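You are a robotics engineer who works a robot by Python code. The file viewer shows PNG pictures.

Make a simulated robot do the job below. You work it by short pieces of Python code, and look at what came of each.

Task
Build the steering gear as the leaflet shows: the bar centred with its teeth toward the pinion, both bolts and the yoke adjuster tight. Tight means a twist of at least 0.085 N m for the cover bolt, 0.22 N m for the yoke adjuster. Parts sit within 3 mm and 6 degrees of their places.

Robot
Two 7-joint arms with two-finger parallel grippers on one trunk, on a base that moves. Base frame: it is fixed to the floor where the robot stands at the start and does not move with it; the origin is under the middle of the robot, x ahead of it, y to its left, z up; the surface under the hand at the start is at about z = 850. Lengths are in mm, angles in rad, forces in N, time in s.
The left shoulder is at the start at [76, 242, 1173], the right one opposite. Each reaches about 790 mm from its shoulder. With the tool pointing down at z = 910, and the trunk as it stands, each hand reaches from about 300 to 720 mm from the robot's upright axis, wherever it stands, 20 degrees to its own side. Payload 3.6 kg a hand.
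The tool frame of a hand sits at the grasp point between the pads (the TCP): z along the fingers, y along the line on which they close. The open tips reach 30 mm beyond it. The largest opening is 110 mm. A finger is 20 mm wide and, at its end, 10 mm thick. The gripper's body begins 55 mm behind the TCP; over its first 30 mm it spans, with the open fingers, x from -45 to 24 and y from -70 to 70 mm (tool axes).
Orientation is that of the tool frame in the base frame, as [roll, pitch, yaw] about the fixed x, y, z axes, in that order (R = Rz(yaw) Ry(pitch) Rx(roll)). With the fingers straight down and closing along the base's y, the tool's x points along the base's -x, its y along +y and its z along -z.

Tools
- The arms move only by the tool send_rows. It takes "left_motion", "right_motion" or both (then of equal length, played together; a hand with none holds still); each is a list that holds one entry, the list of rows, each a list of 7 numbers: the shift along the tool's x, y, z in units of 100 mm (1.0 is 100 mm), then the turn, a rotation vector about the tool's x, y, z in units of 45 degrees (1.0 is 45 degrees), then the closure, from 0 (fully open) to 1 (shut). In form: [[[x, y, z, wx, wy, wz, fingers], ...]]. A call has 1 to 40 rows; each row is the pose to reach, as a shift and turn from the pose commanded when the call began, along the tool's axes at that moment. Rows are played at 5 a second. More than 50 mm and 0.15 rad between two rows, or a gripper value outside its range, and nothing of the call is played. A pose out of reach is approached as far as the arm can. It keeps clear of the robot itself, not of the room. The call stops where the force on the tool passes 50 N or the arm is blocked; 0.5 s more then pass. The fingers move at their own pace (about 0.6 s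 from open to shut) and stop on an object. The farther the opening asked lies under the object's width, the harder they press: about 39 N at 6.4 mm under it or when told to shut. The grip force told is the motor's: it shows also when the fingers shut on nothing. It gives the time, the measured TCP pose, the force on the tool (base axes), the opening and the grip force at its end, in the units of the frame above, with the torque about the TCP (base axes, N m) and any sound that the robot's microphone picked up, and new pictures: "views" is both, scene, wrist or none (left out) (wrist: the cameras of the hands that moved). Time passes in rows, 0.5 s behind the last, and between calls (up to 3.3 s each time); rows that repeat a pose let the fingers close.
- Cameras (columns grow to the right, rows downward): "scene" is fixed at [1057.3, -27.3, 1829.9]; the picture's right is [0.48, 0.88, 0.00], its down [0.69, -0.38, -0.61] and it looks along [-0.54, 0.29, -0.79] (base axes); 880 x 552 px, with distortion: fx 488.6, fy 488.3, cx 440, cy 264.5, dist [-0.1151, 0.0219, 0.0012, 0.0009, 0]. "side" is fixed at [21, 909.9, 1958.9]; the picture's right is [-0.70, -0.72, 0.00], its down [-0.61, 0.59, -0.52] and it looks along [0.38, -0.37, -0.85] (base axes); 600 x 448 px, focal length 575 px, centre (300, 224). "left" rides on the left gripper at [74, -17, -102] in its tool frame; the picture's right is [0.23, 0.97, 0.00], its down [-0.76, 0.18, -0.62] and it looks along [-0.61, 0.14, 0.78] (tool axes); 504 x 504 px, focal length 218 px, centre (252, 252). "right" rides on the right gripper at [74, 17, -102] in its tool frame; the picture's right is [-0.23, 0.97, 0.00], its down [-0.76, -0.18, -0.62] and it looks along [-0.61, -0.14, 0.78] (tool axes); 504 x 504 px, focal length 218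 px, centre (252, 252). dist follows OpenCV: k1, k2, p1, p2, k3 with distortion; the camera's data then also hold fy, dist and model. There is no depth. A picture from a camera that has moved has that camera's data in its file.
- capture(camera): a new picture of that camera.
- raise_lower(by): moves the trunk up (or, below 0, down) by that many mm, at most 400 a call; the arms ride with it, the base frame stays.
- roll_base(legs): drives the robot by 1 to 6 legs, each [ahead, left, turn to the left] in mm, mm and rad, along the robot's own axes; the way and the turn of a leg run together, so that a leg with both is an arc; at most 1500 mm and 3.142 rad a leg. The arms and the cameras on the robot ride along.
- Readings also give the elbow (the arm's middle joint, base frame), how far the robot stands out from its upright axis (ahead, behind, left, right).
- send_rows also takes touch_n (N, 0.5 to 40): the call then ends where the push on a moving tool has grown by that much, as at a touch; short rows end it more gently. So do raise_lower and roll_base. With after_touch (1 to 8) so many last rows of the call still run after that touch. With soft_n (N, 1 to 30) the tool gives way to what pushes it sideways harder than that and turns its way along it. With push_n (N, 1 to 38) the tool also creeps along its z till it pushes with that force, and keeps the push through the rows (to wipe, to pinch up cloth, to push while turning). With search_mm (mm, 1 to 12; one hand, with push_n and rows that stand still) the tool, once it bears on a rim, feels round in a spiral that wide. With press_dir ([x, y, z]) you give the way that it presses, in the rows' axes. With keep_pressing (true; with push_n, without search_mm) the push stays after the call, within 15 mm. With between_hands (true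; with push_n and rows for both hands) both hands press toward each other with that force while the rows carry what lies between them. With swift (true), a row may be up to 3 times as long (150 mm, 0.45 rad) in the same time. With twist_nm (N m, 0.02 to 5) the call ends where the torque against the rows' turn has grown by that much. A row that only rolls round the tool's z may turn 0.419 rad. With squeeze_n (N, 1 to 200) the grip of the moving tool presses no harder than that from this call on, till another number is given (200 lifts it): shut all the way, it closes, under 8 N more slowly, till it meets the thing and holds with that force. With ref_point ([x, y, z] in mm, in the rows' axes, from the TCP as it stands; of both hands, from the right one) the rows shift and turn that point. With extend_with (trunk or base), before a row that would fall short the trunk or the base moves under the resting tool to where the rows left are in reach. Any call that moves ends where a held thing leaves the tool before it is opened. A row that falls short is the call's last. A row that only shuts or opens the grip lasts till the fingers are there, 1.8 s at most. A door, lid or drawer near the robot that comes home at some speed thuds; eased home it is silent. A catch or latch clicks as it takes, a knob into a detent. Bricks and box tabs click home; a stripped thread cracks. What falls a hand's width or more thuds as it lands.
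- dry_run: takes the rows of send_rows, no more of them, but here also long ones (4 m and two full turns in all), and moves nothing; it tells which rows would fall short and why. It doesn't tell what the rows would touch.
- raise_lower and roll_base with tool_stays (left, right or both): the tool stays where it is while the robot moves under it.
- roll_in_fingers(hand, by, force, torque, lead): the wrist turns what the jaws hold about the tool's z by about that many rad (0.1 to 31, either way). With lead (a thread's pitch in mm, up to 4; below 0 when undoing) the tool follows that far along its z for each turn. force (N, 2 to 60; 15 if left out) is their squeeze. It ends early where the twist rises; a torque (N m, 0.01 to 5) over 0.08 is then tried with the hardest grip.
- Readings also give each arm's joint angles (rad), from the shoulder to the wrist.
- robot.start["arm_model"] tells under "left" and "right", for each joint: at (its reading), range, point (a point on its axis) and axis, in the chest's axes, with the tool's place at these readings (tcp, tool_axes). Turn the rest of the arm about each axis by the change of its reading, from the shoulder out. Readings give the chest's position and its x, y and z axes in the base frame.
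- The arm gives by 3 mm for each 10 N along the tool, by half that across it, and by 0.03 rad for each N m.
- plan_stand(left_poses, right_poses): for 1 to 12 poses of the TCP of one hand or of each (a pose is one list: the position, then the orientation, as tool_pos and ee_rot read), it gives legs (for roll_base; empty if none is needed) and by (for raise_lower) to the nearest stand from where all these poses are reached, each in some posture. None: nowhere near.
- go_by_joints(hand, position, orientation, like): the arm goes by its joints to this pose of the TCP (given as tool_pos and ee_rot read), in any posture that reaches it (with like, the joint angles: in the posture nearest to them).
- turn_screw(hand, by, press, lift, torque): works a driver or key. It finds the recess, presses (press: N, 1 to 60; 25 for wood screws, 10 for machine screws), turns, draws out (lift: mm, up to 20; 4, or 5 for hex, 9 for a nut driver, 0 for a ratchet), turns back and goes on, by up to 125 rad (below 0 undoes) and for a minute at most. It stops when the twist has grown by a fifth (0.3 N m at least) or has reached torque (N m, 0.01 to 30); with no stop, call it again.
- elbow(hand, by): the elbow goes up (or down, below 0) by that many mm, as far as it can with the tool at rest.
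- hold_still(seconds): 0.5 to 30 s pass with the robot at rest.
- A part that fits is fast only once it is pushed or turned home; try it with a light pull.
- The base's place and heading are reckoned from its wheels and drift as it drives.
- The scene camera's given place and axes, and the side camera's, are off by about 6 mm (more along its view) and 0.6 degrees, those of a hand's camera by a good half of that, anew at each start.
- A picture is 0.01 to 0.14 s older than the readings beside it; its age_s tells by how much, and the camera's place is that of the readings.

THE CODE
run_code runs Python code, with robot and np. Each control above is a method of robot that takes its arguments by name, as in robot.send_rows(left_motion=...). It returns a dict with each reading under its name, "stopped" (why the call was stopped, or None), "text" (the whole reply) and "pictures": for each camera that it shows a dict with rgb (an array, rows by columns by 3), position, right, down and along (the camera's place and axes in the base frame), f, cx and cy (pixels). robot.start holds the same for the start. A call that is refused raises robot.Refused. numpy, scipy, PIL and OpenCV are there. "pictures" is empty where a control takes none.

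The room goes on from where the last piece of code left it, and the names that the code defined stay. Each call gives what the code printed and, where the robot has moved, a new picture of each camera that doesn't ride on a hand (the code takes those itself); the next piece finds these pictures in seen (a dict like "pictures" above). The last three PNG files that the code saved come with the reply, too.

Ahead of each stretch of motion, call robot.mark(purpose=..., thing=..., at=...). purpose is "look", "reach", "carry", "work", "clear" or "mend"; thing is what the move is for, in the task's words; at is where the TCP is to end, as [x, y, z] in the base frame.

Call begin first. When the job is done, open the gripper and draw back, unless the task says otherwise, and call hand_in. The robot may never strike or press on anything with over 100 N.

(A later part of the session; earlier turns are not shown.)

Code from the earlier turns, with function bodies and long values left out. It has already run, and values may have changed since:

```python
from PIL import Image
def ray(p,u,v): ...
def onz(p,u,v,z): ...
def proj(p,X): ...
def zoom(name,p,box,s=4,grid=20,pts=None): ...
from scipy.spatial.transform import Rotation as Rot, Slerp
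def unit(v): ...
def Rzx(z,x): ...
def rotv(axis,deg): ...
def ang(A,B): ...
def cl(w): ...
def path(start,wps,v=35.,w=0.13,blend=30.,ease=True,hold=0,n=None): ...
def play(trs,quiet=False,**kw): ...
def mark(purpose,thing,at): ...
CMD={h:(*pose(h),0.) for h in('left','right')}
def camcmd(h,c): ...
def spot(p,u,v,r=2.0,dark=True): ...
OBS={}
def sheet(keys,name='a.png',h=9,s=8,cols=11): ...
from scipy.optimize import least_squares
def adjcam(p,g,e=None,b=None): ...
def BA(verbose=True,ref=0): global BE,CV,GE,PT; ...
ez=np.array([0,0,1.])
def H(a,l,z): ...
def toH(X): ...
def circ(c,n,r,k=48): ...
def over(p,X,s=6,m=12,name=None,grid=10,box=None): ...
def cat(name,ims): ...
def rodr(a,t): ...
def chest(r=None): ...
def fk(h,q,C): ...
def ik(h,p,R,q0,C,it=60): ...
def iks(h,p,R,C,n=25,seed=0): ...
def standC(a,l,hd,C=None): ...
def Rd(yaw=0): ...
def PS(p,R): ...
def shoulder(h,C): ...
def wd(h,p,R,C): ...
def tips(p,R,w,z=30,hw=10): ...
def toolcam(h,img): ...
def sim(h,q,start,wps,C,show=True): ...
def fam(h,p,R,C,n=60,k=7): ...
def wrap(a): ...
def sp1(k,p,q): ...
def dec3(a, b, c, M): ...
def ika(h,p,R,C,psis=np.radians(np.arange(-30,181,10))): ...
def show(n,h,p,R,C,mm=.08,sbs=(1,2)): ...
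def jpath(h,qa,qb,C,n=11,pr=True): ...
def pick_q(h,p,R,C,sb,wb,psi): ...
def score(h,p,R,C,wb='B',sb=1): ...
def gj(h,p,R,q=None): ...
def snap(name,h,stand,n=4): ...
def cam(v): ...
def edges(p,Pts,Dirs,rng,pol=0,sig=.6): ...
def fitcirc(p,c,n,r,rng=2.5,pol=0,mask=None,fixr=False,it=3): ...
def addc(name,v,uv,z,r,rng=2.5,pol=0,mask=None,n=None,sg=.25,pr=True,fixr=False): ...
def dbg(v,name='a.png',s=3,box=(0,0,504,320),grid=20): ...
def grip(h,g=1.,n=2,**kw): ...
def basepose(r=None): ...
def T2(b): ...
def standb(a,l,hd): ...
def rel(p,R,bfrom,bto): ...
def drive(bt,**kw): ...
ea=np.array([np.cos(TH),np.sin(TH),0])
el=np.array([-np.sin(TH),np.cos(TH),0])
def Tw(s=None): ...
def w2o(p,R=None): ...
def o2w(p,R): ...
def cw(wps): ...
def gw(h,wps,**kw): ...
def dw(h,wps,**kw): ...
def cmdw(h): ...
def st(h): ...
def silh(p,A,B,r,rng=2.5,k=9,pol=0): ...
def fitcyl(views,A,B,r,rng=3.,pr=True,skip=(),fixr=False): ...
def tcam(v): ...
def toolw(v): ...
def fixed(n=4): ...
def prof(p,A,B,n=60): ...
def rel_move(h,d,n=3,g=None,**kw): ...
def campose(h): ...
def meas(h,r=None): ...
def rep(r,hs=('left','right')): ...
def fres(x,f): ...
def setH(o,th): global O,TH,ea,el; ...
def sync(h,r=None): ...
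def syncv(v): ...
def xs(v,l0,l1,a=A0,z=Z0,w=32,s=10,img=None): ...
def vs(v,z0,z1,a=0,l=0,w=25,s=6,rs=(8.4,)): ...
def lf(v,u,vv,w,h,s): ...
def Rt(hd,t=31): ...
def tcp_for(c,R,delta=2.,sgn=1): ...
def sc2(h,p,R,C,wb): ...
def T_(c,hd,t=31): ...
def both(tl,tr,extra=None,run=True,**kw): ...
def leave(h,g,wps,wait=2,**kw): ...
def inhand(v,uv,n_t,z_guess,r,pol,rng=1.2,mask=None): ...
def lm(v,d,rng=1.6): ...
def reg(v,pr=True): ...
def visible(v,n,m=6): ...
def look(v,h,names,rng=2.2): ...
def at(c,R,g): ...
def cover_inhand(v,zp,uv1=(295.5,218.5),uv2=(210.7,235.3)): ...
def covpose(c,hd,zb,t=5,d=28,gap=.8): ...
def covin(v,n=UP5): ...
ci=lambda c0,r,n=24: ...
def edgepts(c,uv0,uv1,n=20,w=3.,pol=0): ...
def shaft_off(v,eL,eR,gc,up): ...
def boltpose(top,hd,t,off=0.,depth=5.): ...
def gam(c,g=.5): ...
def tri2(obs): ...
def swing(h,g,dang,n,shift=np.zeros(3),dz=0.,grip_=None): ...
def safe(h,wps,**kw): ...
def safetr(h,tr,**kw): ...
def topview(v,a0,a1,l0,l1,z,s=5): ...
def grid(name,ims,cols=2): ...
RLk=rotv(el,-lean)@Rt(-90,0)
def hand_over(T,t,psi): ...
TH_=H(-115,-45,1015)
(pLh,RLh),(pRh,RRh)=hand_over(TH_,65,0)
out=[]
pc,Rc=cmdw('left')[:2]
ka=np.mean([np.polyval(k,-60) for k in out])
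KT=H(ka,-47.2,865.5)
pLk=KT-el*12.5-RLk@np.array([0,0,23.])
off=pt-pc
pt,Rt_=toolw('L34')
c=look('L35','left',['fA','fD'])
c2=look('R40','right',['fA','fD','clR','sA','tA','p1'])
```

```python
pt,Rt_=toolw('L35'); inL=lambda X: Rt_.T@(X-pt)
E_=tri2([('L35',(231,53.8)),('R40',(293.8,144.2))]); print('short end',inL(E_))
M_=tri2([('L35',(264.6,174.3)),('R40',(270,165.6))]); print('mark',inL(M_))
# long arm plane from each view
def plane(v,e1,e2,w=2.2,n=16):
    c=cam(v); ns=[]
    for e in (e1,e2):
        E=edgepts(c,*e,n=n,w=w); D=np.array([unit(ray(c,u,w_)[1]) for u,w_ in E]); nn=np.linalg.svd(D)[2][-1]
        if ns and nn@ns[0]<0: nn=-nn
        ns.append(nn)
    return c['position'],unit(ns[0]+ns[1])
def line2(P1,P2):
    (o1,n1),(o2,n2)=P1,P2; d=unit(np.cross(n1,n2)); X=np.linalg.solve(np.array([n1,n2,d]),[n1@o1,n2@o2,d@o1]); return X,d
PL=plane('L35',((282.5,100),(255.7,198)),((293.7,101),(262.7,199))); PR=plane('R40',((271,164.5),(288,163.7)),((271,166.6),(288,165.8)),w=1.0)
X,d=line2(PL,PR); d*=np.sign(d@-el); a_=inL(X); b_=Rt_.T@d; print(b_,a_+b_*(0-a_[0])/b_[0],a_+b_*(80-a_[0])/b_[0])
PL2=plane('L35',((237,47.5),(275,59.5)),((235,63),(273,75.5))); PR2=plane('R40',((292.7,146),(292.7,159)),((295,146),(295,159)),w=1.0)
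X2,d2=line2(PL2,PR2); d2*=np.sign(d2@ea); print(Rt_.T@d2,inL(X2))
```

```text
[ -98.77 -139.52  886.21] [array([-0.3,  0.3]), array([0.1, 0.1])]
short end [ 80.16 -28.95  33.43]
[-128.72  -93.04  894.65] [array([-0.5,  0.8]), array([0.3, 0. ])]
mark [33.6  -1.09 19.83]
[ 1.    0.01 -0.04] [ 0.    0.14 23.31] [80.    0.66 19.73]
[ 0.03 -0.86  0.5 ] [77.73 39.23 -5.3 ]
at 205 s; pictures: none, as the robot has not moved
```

```python
kT=np.array([-12.8,.06,23.9]); ku=unit(np.array([1,.007,-.045])); ks=np.array([.03,-.866,.5]); ks=unit(ks-ku*(ks@ku))
def hand_over(T,t,roll):
    u=-el*np.cos(np.radians(t))+ez*np.sin(np.radians(t)); s=rotv(u,roll)@ea
    M=np.stack([u,s,np.cross(u,s)],1)@np.stack([ku,ks,np.cross(ku,ks)],1).T
    return (T-M@kT,M),(T+u*89.3,Rzx(-u,s))
C=chest()
for roll in (-15,0,15):
    Lq,Rq=hand_over(TH_,65,roll); print(roll,Lq[1][:,2]@ea)
    show('L','left',*w2o(*Lq),C,sbs=(1,)); show('R','right',*w2o(*Rq),C,sbs=(1,))
```

```text
-15 0.2589552274479629
L 
    1A psi 0 .. 100 (8) best 80 [ 1.28  1.   -1.24  2.15  2.29 -0.87  2.43] [-395.  316. 1104.]
    1B psi 10 .. 120 (12) best 80 [ 1.28  1.   -1.24  2.15 -1.31  0.87 -1.17] [-395.  316. 1104.]
R 
    1A psi 60 .. 160 (11) best 80 [ 1.73  0.37 -1.26  2.09 -2.17  1.76  1.8 ] [  -6. -414. 1187.]
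    1B psi 50 .. 150 (11) best 80 [ 1.73  0.37 -1.26  2.09  2.06 -1.76 -0.25] [  -6. -414. 1187.]
0 0.49985120103516173
L 
    1A psi 50 .. 120 (8) best 80 [ 1.16  1.08 -1.19  2.36  1.7  -0.61  2.81] [-426.  321. 1095.]
    1B psi 10 .. 110 (11) best 80 [ 1.16  1.08 -1.19  2.36 -1.76  0.61 -0.65] [-426.  321. 1095.]
R 
    1A psi 60 .. 160 (11) best 80 [ 1.73  0.37 -1.26  2.09 -2.17  1.76  1.54] [  -6. -414. 1187.]
    1B psi 50 .. 150 (11) best 80 [ 1.73  0.37 -1.26  2.09  2.06 -1.76 -0.51] [  -6. -414. 1187.]
15 0.7066831413149807
L 
R 
    1A psi 60 .. 160 (11) best 80 [ 1.73  0.37 -1.26  2.09 -2.17  1.76  1.28] [  -6. -414. 1187.]
    1B psi 50 .. 150 (11) best 80 [ 1.73  0.37 -1.26  2.09  2.06 -1.76 -0.77] [  -6. -414. 1187.]
at 205 s; pictures: none, as the robot has not moved
```

```python
(pLh,RLh),(pRh,RRh)=hand_over(TH_,65,-15)
pl0,Rl0=cmdw('left')[:2]
Rmid=Slerp([0,1],Rot.from_matrix([Rl0,RLh]))(.35).as_matrix()
tl=path(CMD['left'],cw([(H(-135,-42,985),Rmid,1),(pLh,RLh,1)]),v=25,w=.11,blend=40)
tr=[CMD['right']]*6+path(CMD['right'],cw([(pRh-RRh[:,2]*110,RRh,cl(20)),(pRh-RRh[:,2]*55,RRh,cl(20))]),v=16,w=.1,blend=30)
print(len(tl),len(tr)); mark('carry','hex key',pLh)
r=both(tl,tr)
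c=look('L36','left',['fA','fD','clR','sA','tA']); c2=look('R41','right',['fA','fD','clR','sA','tA','ear1','ear2'])
Image.fromarray(c['rgb']).resize((1008,1008)).save('a.png'); Image.fromarray(c2['rgb']).resize((1008,1008)).save('b.png')
```

```text
12 18
18 every row is in reach
t 209.1 stopped: None
  left [ 287.   509.7 1036.7] F [0.6, 1.0, -1.0] mean None T [0.04, 0.02, -0.01] w 4.0 gf 38.6 q [1.637, 1.012, -1.667, 2.147, -1.009, 0.675, -1.304]
  right [ 302.   433.5 1146.2] F [-0.4, -0.1, 0.3] mean None T [-0.02, -0.03, -0.01] w 19.3 gf 0.0 q [1.634, 0.337, -0.974, 2.1, 2.302, -2.14, -0.066]
   H cmd [-120.9   -30.43 1037.09] meas [-120.76  -30.32 1036.7 ] F(a,l,z) [ 0.72  0.92 -1.  ] T [ 0.04  0.02 -0.01]
   H cmd [-115.   -105.98 1145.78] meas [-113.93 -107.69 1146.2 ] F(a,l,z) [-0.41 -0.05  0.3 ] T [-0.02 -0.03 -0.01]
L36 reg [-0.16  0.28  0.01 -0.01  0.11  0.03] {'fA': 0.2, 'fD': 1.2, 'clR': 0.3, 'sA': 0.3, 'tA': 0.3} tool [-120.24  -29.35 1036.83]
R41 reg [ 1.19 -1.74  0.66  0.08 -0.1   0.05] {'fA': 0.1, 'clR': 0.1, 'ear1': 0.3, 'ear2': 0.7} tool [-113.45 -108.46 1146.88]
at 209 s; pictures: scene, side, a.png, b.png
```

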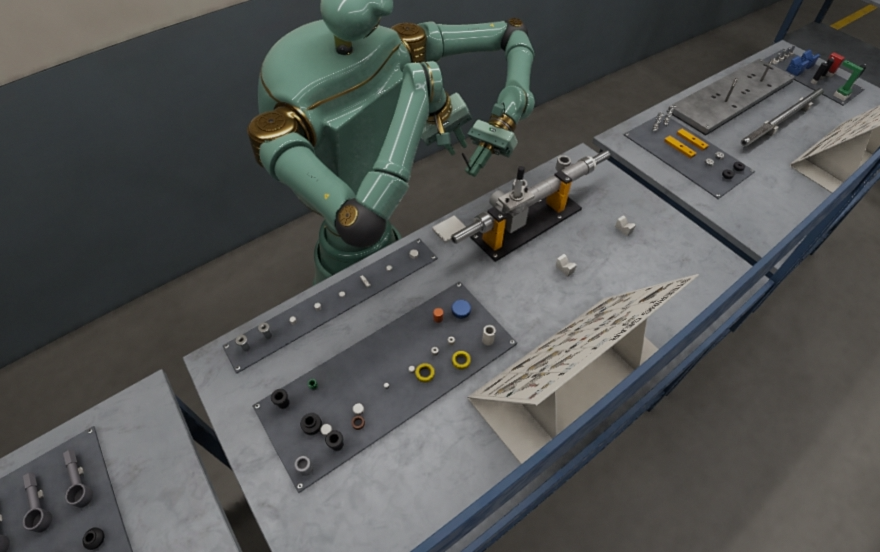

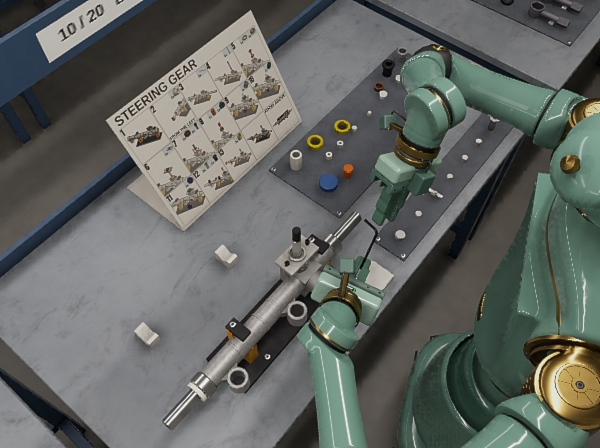

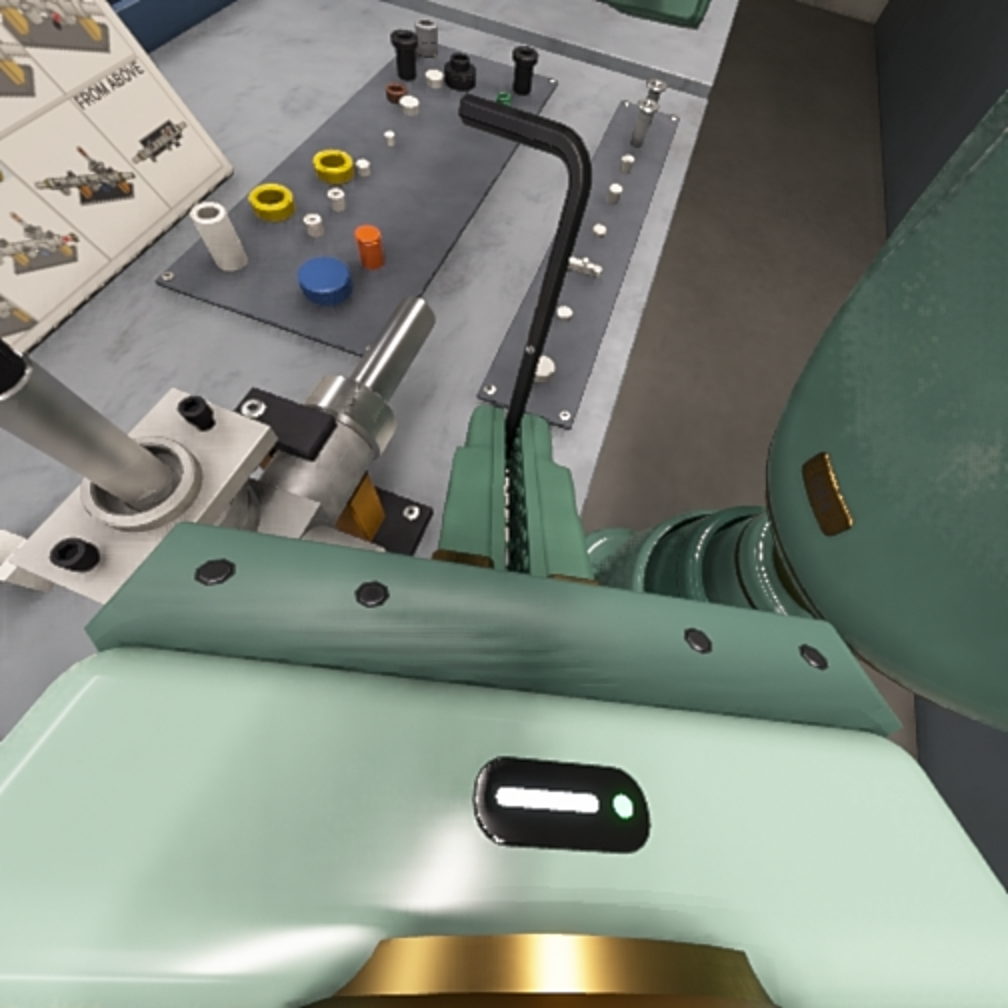

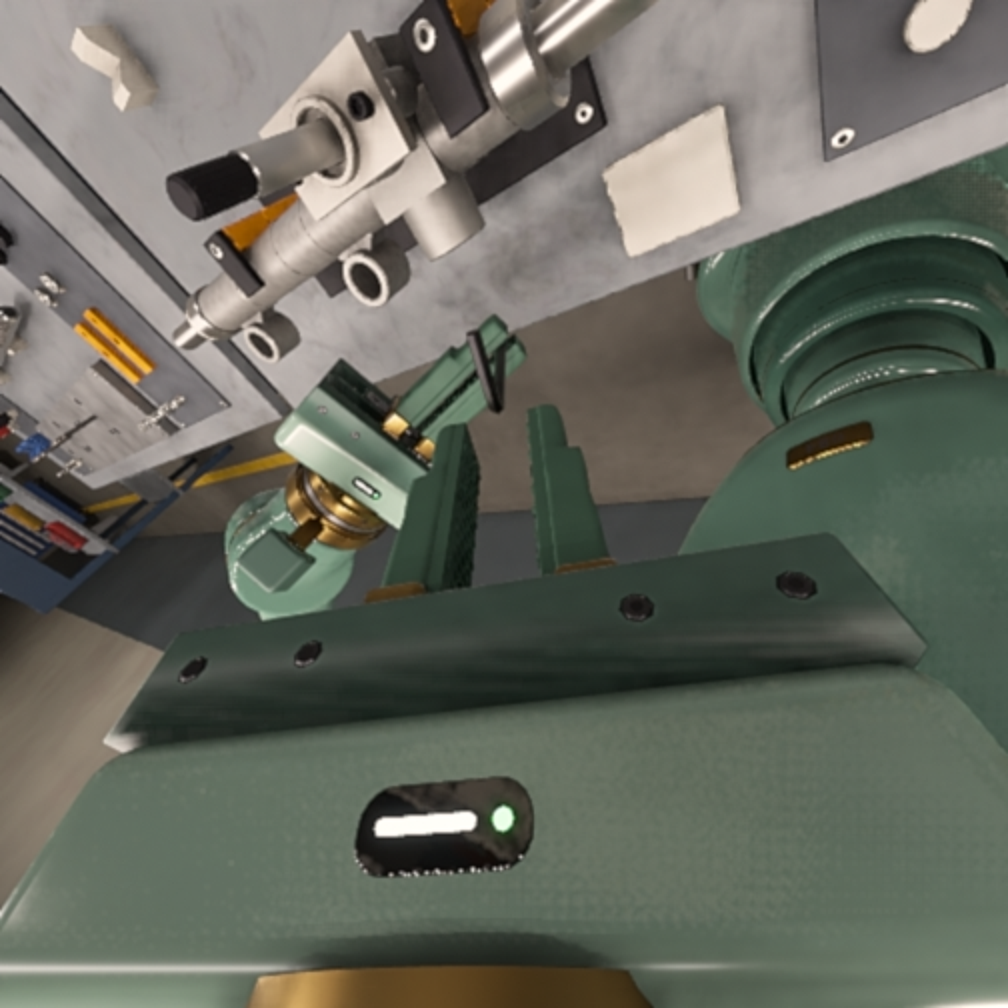

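```python
def relook(v,names,rng=2.2):
    CV.pop(v,None)
    for k in [k for k in OBS if k[1]==v]: OBS.pop(k)
    lm(v,{n:None for n in names if visible(v,n)},rng); reg(v); return cam(v)
c=relook('L36',['fA','clR','sA','tA','y1','y2','blue','orange','pg1','pg2','pg3','p2','tB','tC','tD','sB'])
c2=relook('R41',['fA','clR','ear1','ear2','clL','sA','sB','sC','tA','p1'])
cat('a.png',[zoom(None,gam(c,.6),(220,40,310,225),s=5.5,grid=10),zoom(None,gam(c2,.6),(222,152,272,215),s=16,grid=10)])
```

```text
L36 reg [-0.25  0.67 -0.21 -0.09  0.04  0.02] {'fA': 0.2, 'clR': 0.1, 'sA': 0.0, 'tA': 0.4, 'y1': 0.2, 'y2': 0.1, 'blue': 0.4, 'orange': 0.1, 'pg1': 0.4, 'pg2': 0.7, 'pg3': 0.5, 'p2': 0.4, 'tB': 0.3, 'tC': 0.4, 'tD': 0.5, 'sB': 0.1} tool [-120.17  -29.12 1036.7 ]
R41 reg [ 1.33 -1.54  0.49  0.06 -0.09  0.09] {'fA': 0.1, 'clR': 0.2, 'ear1': 0.2, 'ear2': 0.8, 'clL': 0.2} tool [-113.36 -108.35 1146.69]
at 209 s; pictures: a.png
```

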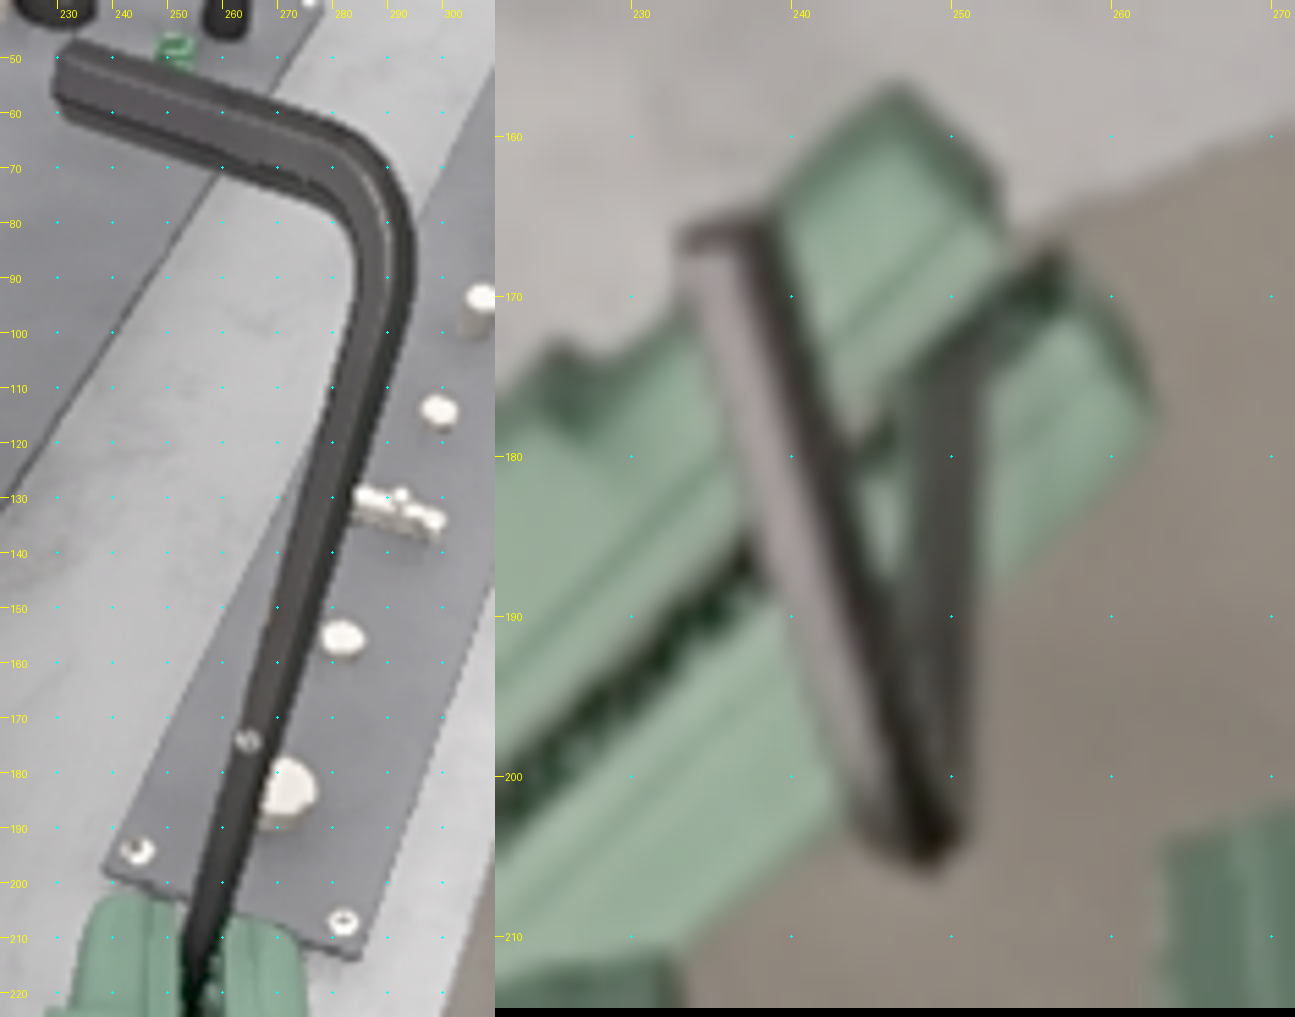

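```python
def chan(c,f):
    d=dict(c); g=f(c['rgb'].astype(float)); d['rgb']=np.stack([g]*3,2); return d
green=lambda a: np.sqrt(np.maximum(a[...,1],0))*0+a[...,1]-(a[...,0]+a[...,2])/2
def mid(c,e1,e2,w,n=12): return (edgepts(c,*e1,n=n,w=w)+edgepts(c,*e2,n=n,w=w))/2
cL,cR=cam('L36'),cam('R41')
mLl=mid(cL,((282.5,100),(255.7,198)),((293.7,101),(262.7,199)),2.); mLs=mid(cL,((237,47.8),(275,59.5)),((235,62.5),(273,75.5)),2.)
mRl=mid(cR,((247.6,181),(247,186)),((252.4,177),(251.6,188)),1.2,n=5)
cRg=chan(cR,green); mRs=mid(cRg,((233.8,172),(241.6,196)),((239.6,168),(242.5,177)),1.2,n=5)
print(mRl,mRs)
def keypts(B,u,s):
    """B: corner of the two axes"""
    r=7.; t=np.linspace(0,np.pi/2,8)
    return np.vstack([B-u*np.linspace(92,r,18)[:,None],B-u*r+s*r+r*(-np.cos(t)[:,None]*s+np.sin(t)[:,None]*u),B+s*np.linspace(r,33.2,8)[:,None]])
pl,Rl_=toolw('L36'); u0=Rl_@ku; s0=Rl_@ks; B0=pl+Rl_@kT+u0*92.1
def dline(c,A,B_,pts):
    a,b=proj(c,A),proj(c,B_); d=unit(b-a); return (pts-a)@np.array([-d[1],d[0]])
def res(x):
    Rr=Rot.from_rotvec(x[3:]).as_matrix(); u,s,B=Rr@u0,Rr@s0,B0+x[:3]
    return np.r_[dline(cL,B,B-u*80,mLl)/.3,dline(cL,B,B+s*30,mLs)/.3,dline(cR,B,B-u*80,np.array([[250.0,178],[249.5,184],[249.2,188]]))/.3,dline(cR,B,B+s*30,np.array([[236.3,168],[239.6,178],[245.9,198]]))/.3,
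      (proj(cL,B+s*33.2)-[231.3,53.8])/1.,(proj(cR,B+s*33.2)-[235.6,165.9])/.6,Rl_[:,2]@(B-u*79.3-pl-Rl_@(kT+ku*12.8))/.4]
s_=least_squares(res,np.zeros(6)); x=s_.x; print(x[:3],np.degrees(x[3:]),np.round(s_.fun[-11:],1))
Rr=Rot.from_rotvec(x[3:]).as_matrix(); uK,sK,BK=Rr@u0,Rr@s0,B0+x[:3]
pr_,Rr_=toolw('R41'); print('in right',Rr_.T@(BK-pr_),Rr_.T@uK,Rr_.T@sK); print('in left',Rl_.T@(BK-pl),Rl_.T@uK,Rl_.T@sK)
P=keypts(BK,uK,sK)
cat('a.png',[zoom(None,gam(c,.6),(220,40,310,225),s=5.5,grid=10,pts=proj(cL,P)),zoom(None,gam(c2,.6),(222,152,272,215),s=16,grid=10,pts=proj(cR,P))])
```

```text
[[250.   179.  ]
 [249.78 180.99]
 [249.6  182.99]
 [249.43 184.99]
 [249.3  187.  ]] [[237.46 169.75]
 [238.23 174.06]
 [239.33 178.27]
 [240.66 182.39]
 [241.86 186.56]]
[-0.25  0.6   0.48] [-0.68 -1.11  1.77] [ 0.8  0.2 -0.1 -0.2  0.3  0.4  0.4 -0.1 -0.6 -2.5  0.9]
in right [-2.04 -2.91 54.8 ] [-0.01 -0.01 -1.  ] [ 1.   -0.04 -0.01]
in left [79.34  0.67 18.96] [ 1.    0.01 -0.06] [ 0.03 -0.88  0.47]
at 209 s; pictures: a.png
```

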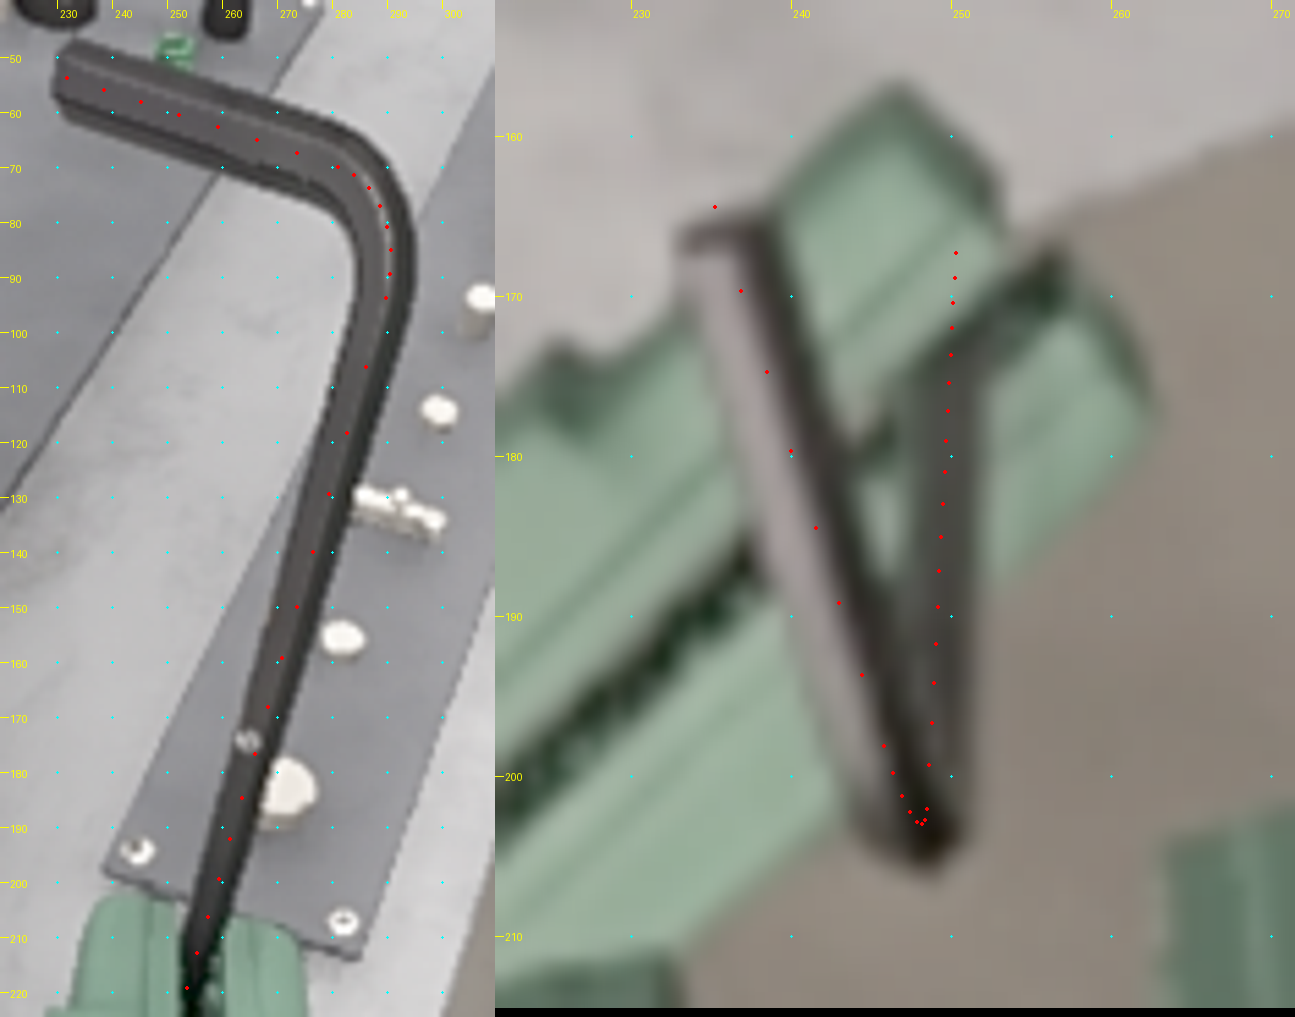

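```python
Rgoal=Rzx(-uK,sK); pgoal=BK-Rgoal@np.array([0,-.3,-2.8])
pc,Rc=cmdw('right')[:2]; dR=Rgoal@Rr_.T
pn=pc+(pgoal-pr_); Rn=dR@Rc
mark('reach','hex key',pgoal)
r=safe('right',[(pn-Rn[:,2]*35,Rn,cl(14)),(pn,Rn,cl(14))],v=14,blend=10)
c=look('L37','left',['fA','clR','sA','tA','y1','y2','blue','orange','pg1','pg2','pg3','p2','tB','tC','tD','sB']); c2=look('R42','right',['fA','clR','ear1','ear2','clL','sA','p1'])
P=keypts(BK,uK,sK)
cat('a.png',[zoom(None,gam(c,.6),(190,0,350,225),s=4.4,grid=10,pts=proj(c,P)),zoom(None,gam(c2,.6),(215,165,290,265),s=10,grid=10,pts=proj(c2,P))])
```

```text
t 210.8 stopped: None
  right [ 297.1  460.2 1095.9] F [-0.3, 0.6, -0.1] mean None T [-0.02, 0.03, 0.0] w 13.9 gf 0.0 q [1.497, 0.255, -1.025, 2.077, 2.133, -2.154, -0.119]
   H cmd [-116.19  -78.84 1094.89] meas [-115.97  -80.62 1095.9 ] F(a,l,z) [-0.23  0.63 -0.1 ] T [-0.02  0.03  0.  ]
L37 reg [-0.6   0.49 -0.03  0.   -0.03 -0.  ] {'fA': 0.2, 'clR': 0.1, 'sA': 0.1, 'tA': 0.2, 'y1': 0.2, 'y2': 0.2, 'blue': 0.1, 'orange': 0.1, 'pg1': 0.2, 'pg2': 0.5, 'pg3': 0.4, 'p2': 1.1, 'tB': 0.3, 'tC': 0.2, 'tD': 0.1, 'sB': 0.1} tool [-120.51  -29.11 1036.82]
R42 reg [ 0.9   0.11 -0.2   0.02 -0.12  0.08] {'fA': 0.2, 'ear1': 0.2, 'ear2': 0.7, 'clL': 0.3} tool [-115.24  -80.19 1095.37]
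at 211 s; pictures: scene, side, a.png
```

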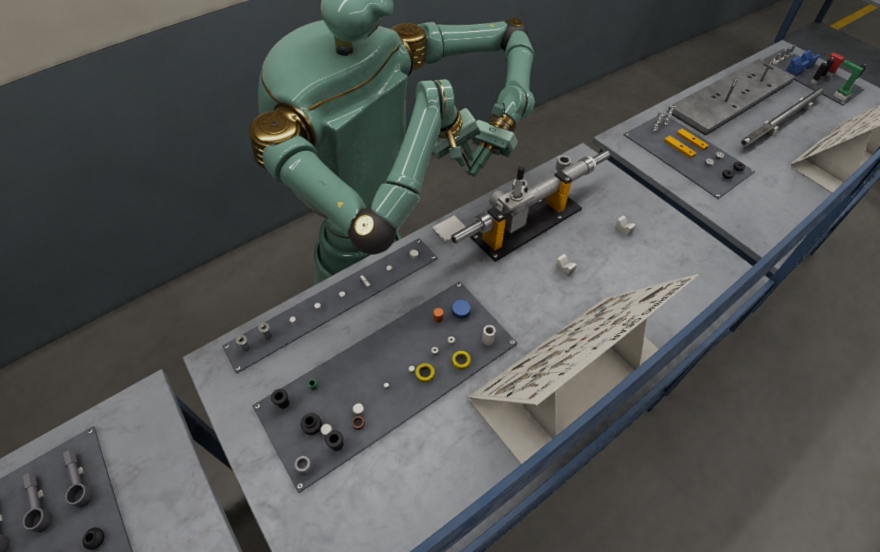

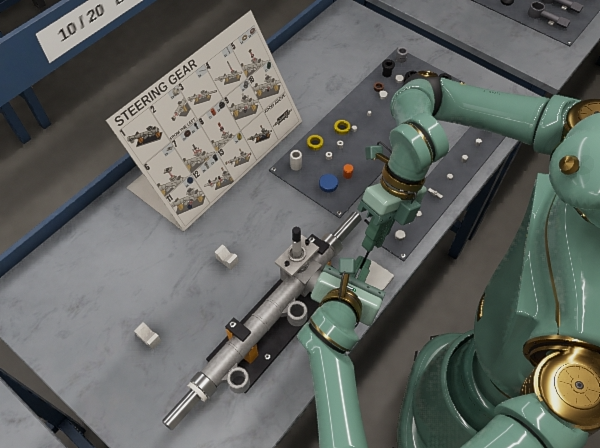

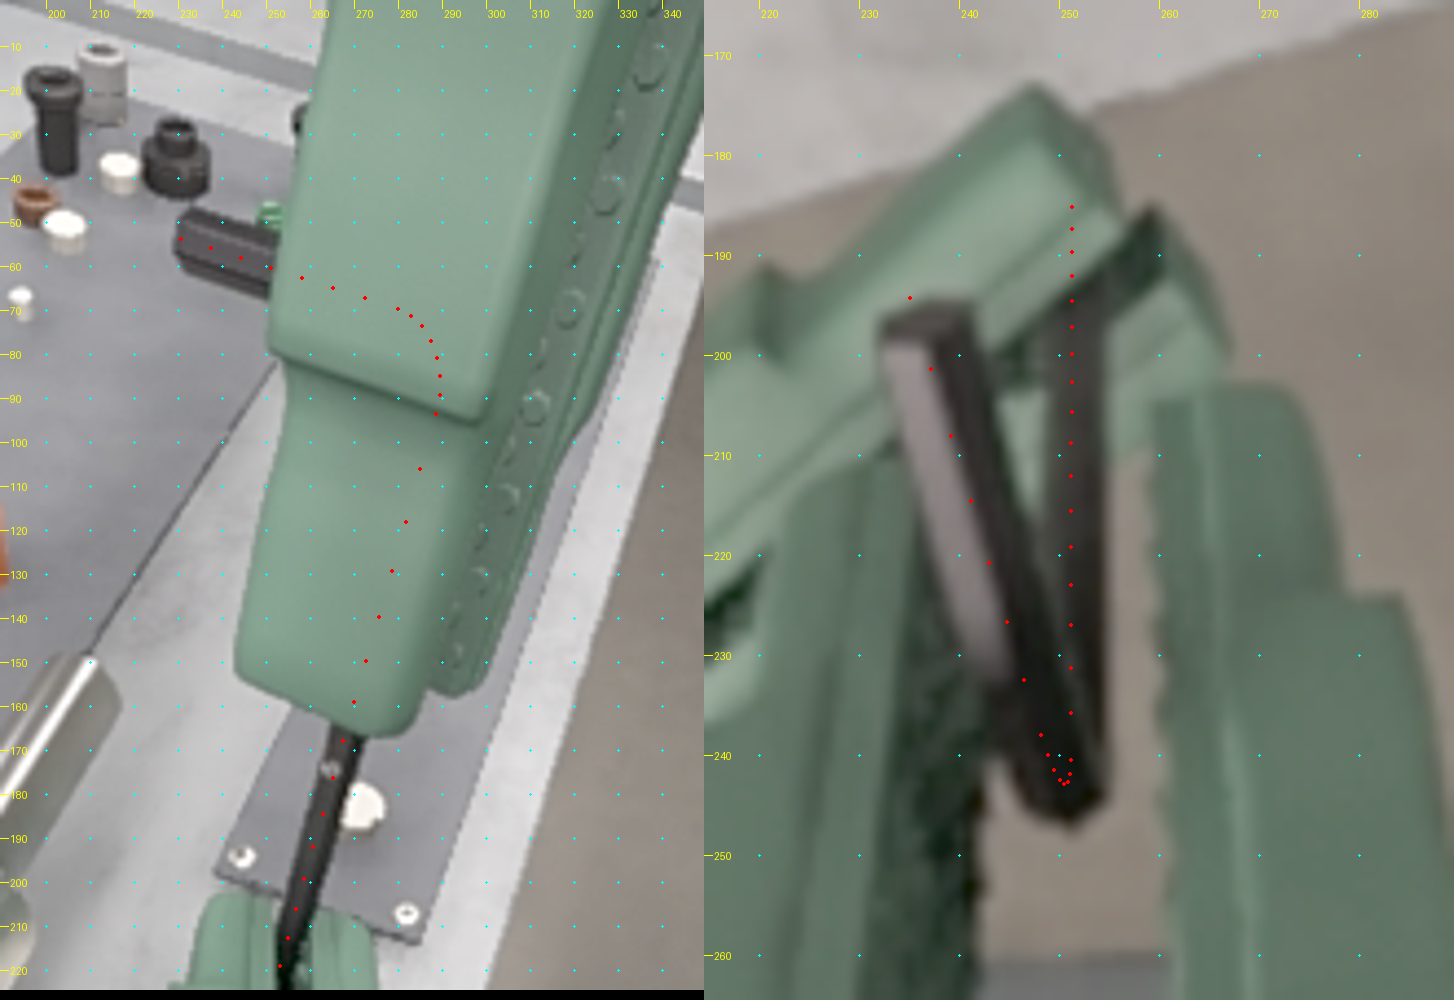

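```python
pr_,Rr_=toolw('R42'); pl,Rl_=toolw('L37'); p6,R6=toolw('L36')
Bl,ul,sl=R6.T@(BK-p6),R6.T@uK,R6.T@sK   # key in left frame
B7,u7,s7=pl+Rl_@Bl,Rl_@ul,Rl_@sl
np.set_printoptions(precision=3); print('in right',Rr_.T@(B7-pr_),Rr_.T@u7,Rr_.T@s7,'tip',Rr_.T@(B7-u7*92.1-pr_))
cL=cam('L37'); print('left cam in right frame',Rr_.T@(cL['position']-pr_))
hw=7.
F=[]
for z in np.linspace(-25,-2,5):
    for x,y in [(10,-hw-14),(-10,-hw-14),(-10,-hw)]: F.append([x,y,z])
for z in np.linspace(3,30,6):
    for x,y in [(10,-hw-10),(-10,-hw-10),(-10,-hw),(-10,hw)]: F.append([x,y,z])
F=pr_+np.array(F)@Rr_.T
zoom('a.png',gam(cL,.9),(220,0,360,225),s=5,grid=10,pts=proj(cL,np.vstack([F,keypts(B7,u7,s7)])))
np.set_printoptions(precision=2)
```

```text
in right [ 0.404  0.427 -3.686] [-0.002  0.003 -1.   ] [ 1.    -0.    -0.002] tip [ 0.593  0.131 88.413]
left cam in right frame [ -40.902 -116.52    -5.825]
at 211 s; pictures: a.png
```

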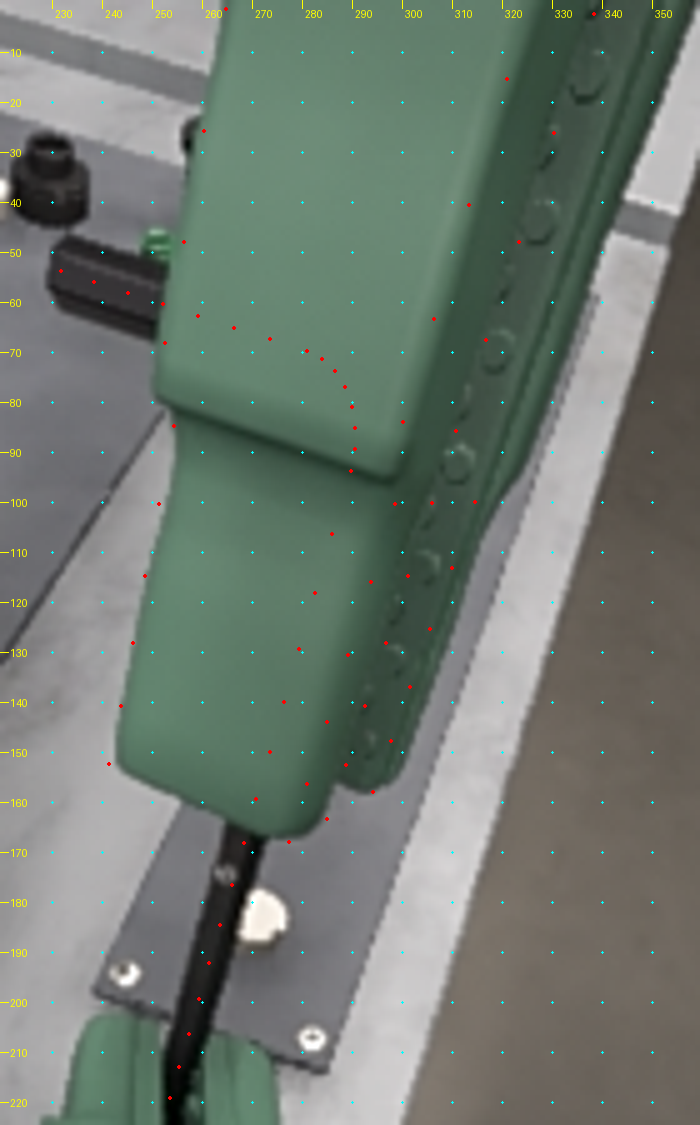

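```python
p,R,g=CMD['right']; p2=p+R@np.array([.45,.55,0])
r=play({'right':[(p2,R,g),(p2,R,1.),(p2,R,1.),(p2,R,1.)]}); st('right'); st('left')
if 3<r['right_width']<6:
    pl0,Rl0=cmdw('left')[:2]; KEEP=dict(L=CMD['left'],R=CMD['right'])
    mark('clear','hex key',pl0-Rl0[:,2]*90)
    r=safetr('left',leave('left',cl(18),[(pl0-Rl0[:,2]*25,Rl0,cl(18)),(pl0-Rl0[:,2]*90,rotv(ez,12)@Rl0,cl(18))],wait=2,v=22,blend=15))
    c=look('L38','left',['fA','clR','sA','tA','y1','y2','blue','orange','ear1','tB','sB']); c2=look('R43','right',['fA','ear1','ear2','clL'])
    pr_,Rr_=toolw('R43'); P=keypts(pr_+Rr_@[0,-.15,-3.7],-Rr_[:,2],Rr_[:,0])
    cat('a.png',[zoom(None,gam(c,.8),(100,0,380,300),s=3.3,grid=20,pts=proj(c,P)),zoom(None,gam(c2,.6),(215,165,290,265),s=10,grid=10,pts=proj(c2,P))])
```

```text
t 211.9 stopped: None
  right [ 299.7  460.2 1095.9] F [-0.2, -0.2, 0.1] mean [-0.13, 0.49, -0.62] T [0.02, 0.01, 0.02] w 4.3 gf 39.1 q [1.497, 0.258, -1.023, 2.077, 2.136, -2.154, -0.119]
   H cmd [-115.88  -79.42 1094.63] meas [-113.39  -80.89 1095.9 ] F(a,l,z) [-0.22 -0.17  0.1 ] T [0.02 0.01 0.02]
   H cmd [-120.9   -30.43 1037.09] meas [-120.76  -30.32 1036.7 ] F(a,l,z) [ 0.05 -1.22 -0.1 ] T [0.   0.01 0.  ]
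t 214.4 stopped: None
  left [ 255.9  583.1 1077.3] F [-0.2, 0.6, 0.3] mean None T [-0.04, -0.04, 0.02] w 17.9 gf 0.0 q [1.705, 1.312, -1.604, 2.25, -1.018, 0.735, -1.213]
   H cmd [-144.2    46.56 1077.45] meas [-143.9    45.96 1077.3 ] F(a,l,z) [-0.13  0.62  0.3 ] T [-0.04 -0.03  0.02]
L38 reg [-0.28 -1.57 -0.26  0.15 -0.04  0.08] {'fA': 4.2, 'clR': 1.6, 'sA': 2.3, 'tA': 2.0, 'y1': 0.2, 'y2': 0.2, 'blue': 0.2, 'orange': 0.1, 'tB': 0.6, 'sB': 0.2} tool [-144.23   45.18 1076.76]
R43 reg [ 1.33 -1.07  0.31 -0.   -0.11  0.07] {'fA': 0.1, 'ear1': 0.4, 'ear2': 0.9, 'clL': 0.5} tool [-114.21  -81.09 1095.41]
at 214 s; pictures: scene, side, a.png
```

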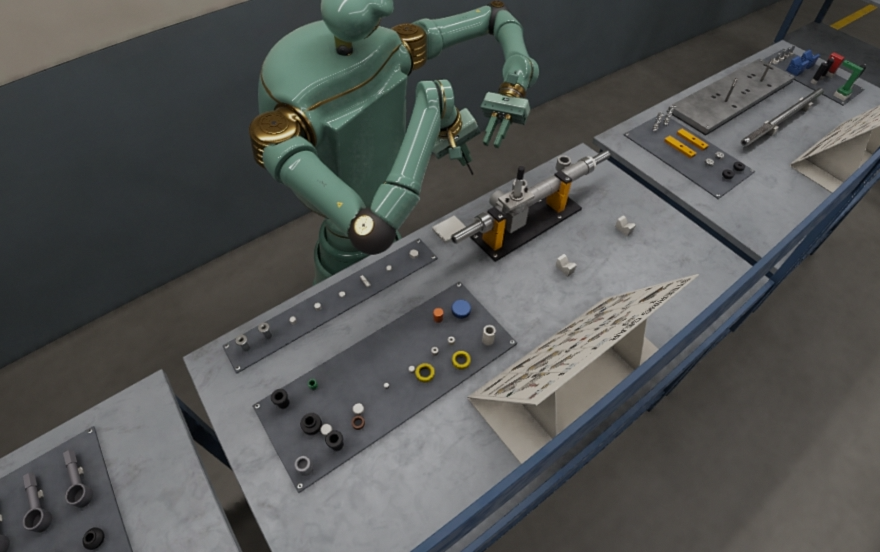

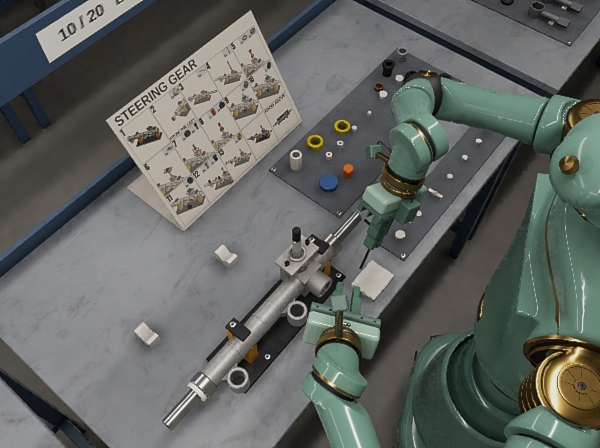

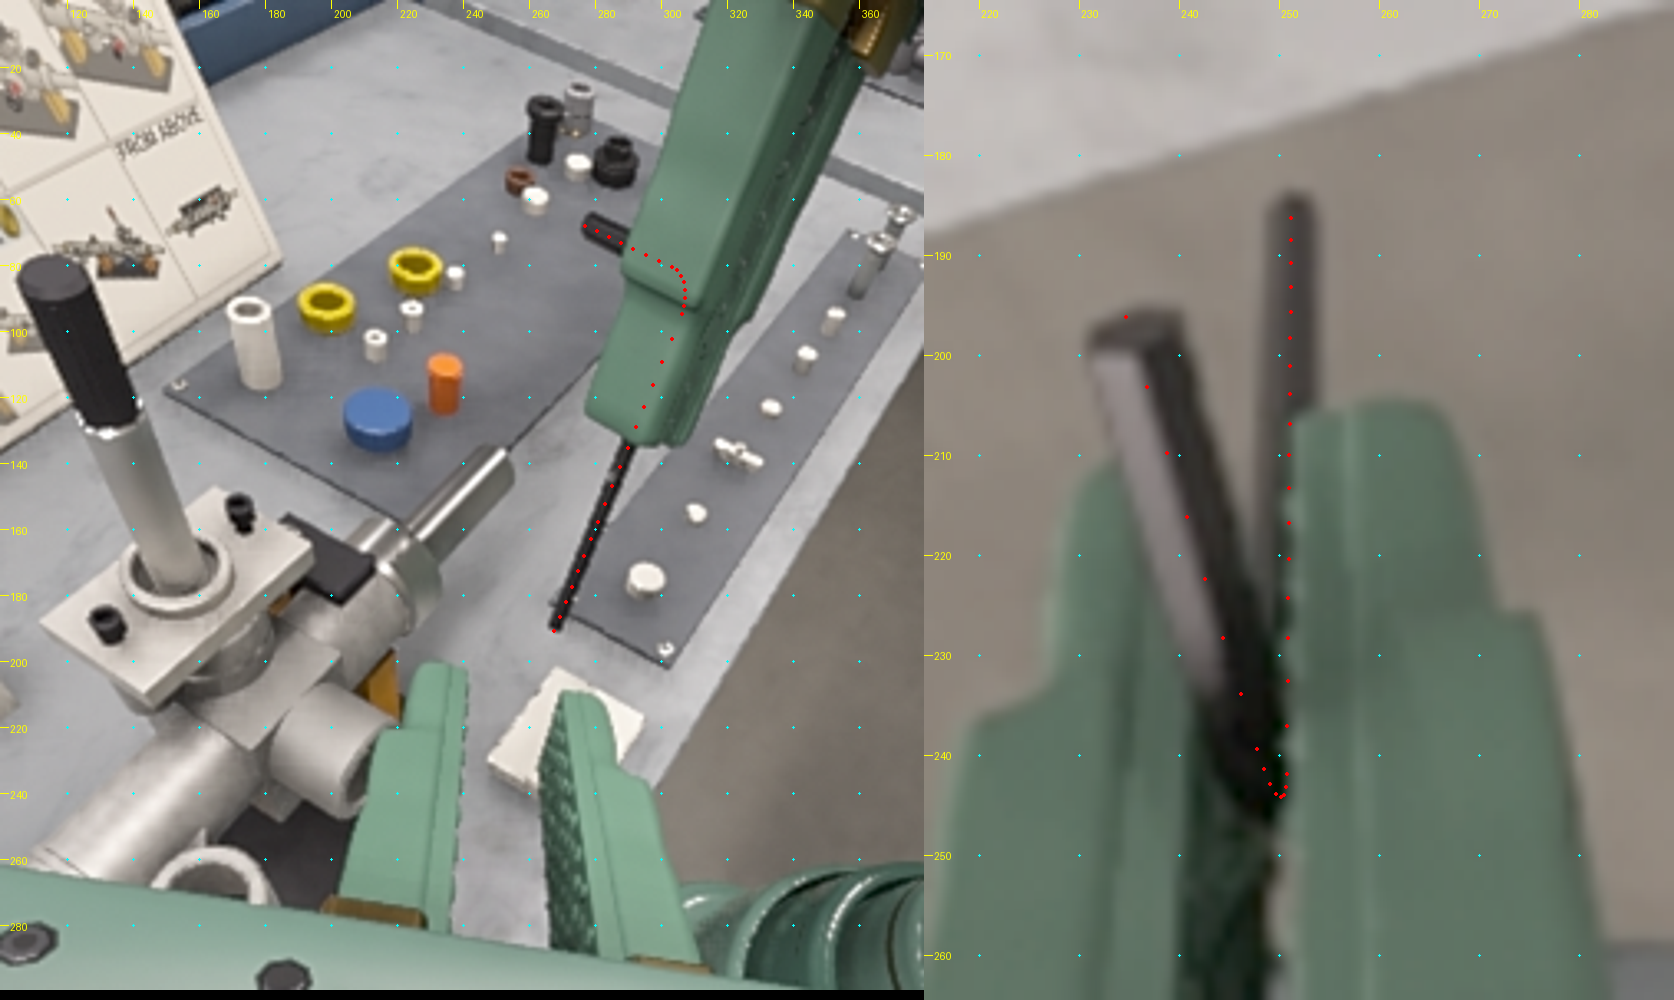

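```python
gk=np.array([0,-.15,88.4])
Rv=Rt(10,0); pA=at(H(0,-30,1016.5),Rv,gk)
p,R=cmdw('right')[:2]
mark('carry','hex key',pA)
r=safe('right',[(pA-ea*45-el*25+ez*15,Rzx(unit(-ez+.12*el),Rv[:,0]),1),(pA+ez*6-ea*5,Rv,1),(pA,Rv,1)],v=20,w=.09,blend=25)
c=look('L39','left',['y1','y2','blue','orange','ear1','tB','sB']); c2=look('R44','right',['fA','fD','fB','clR','ear1'])
pr_,Rr_=toolw('R44'); print(toH(pr_+Rr_@gk),toH(H(0,0,0)+Rr_[:,2]*100))
P=np.vstack([keypts(pr_+Rr_@[0,-.15,-3.7],-Rr_[:,2],Rr_[:,0]),ci(H(0,-30,1010.3),4.25,10)])
cat('a.png',[zoom(None,gam(c,.8),(100,40,220,200),s=6,grid=20,pts=proj(c,P)),zoom(None,gam(c2,.6),(220,160,280,230),s=13,grid=10,pts=proj(c2,P))])
```

```text
t 216.8 stopped: None
  right [ 408.7  522.3 1105.6] F [0.2, -1.3, -0.7] mean None T [0.0, -0.02, -0.03] w 4.3 gf 39.3 q [1.777, 0.0, -1.237, 1.203, 2.438, -2.436, -0.826]
   H cmd [   0.03  -30.15 1104.9 ] meas [   1.59  -30.71 1105.6 ] F(a,l,z) [ 0.04 -1.31 -0.7 ] T [-0.   -0.02 -0.03]
L39 reg [-0.3   0.57 -0.54  0.1  -0.03 -0.03] {'y1': 0.2, 'y2': 0.2, 'blue': 0.5, 'orange': 0.1, 'tB': 0.2, 'sB': 0.2} tool [-143.47   46.71 1076.65]
R44 reg [ 1.95 -0.49  0.33 -0.08 -0.01 -0.04] {'fA': 2.4, 'fD': 0.1, 'fB': 0.1, 'clR': 0.3, 'ear1': 0.1} tool [   2.14  -30.62 1105.76]
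[   1.99  -30.16 1017.36] [  -0.15    0.36 -100.  ]
at 217 s; pictures: scene, side, a.png
```

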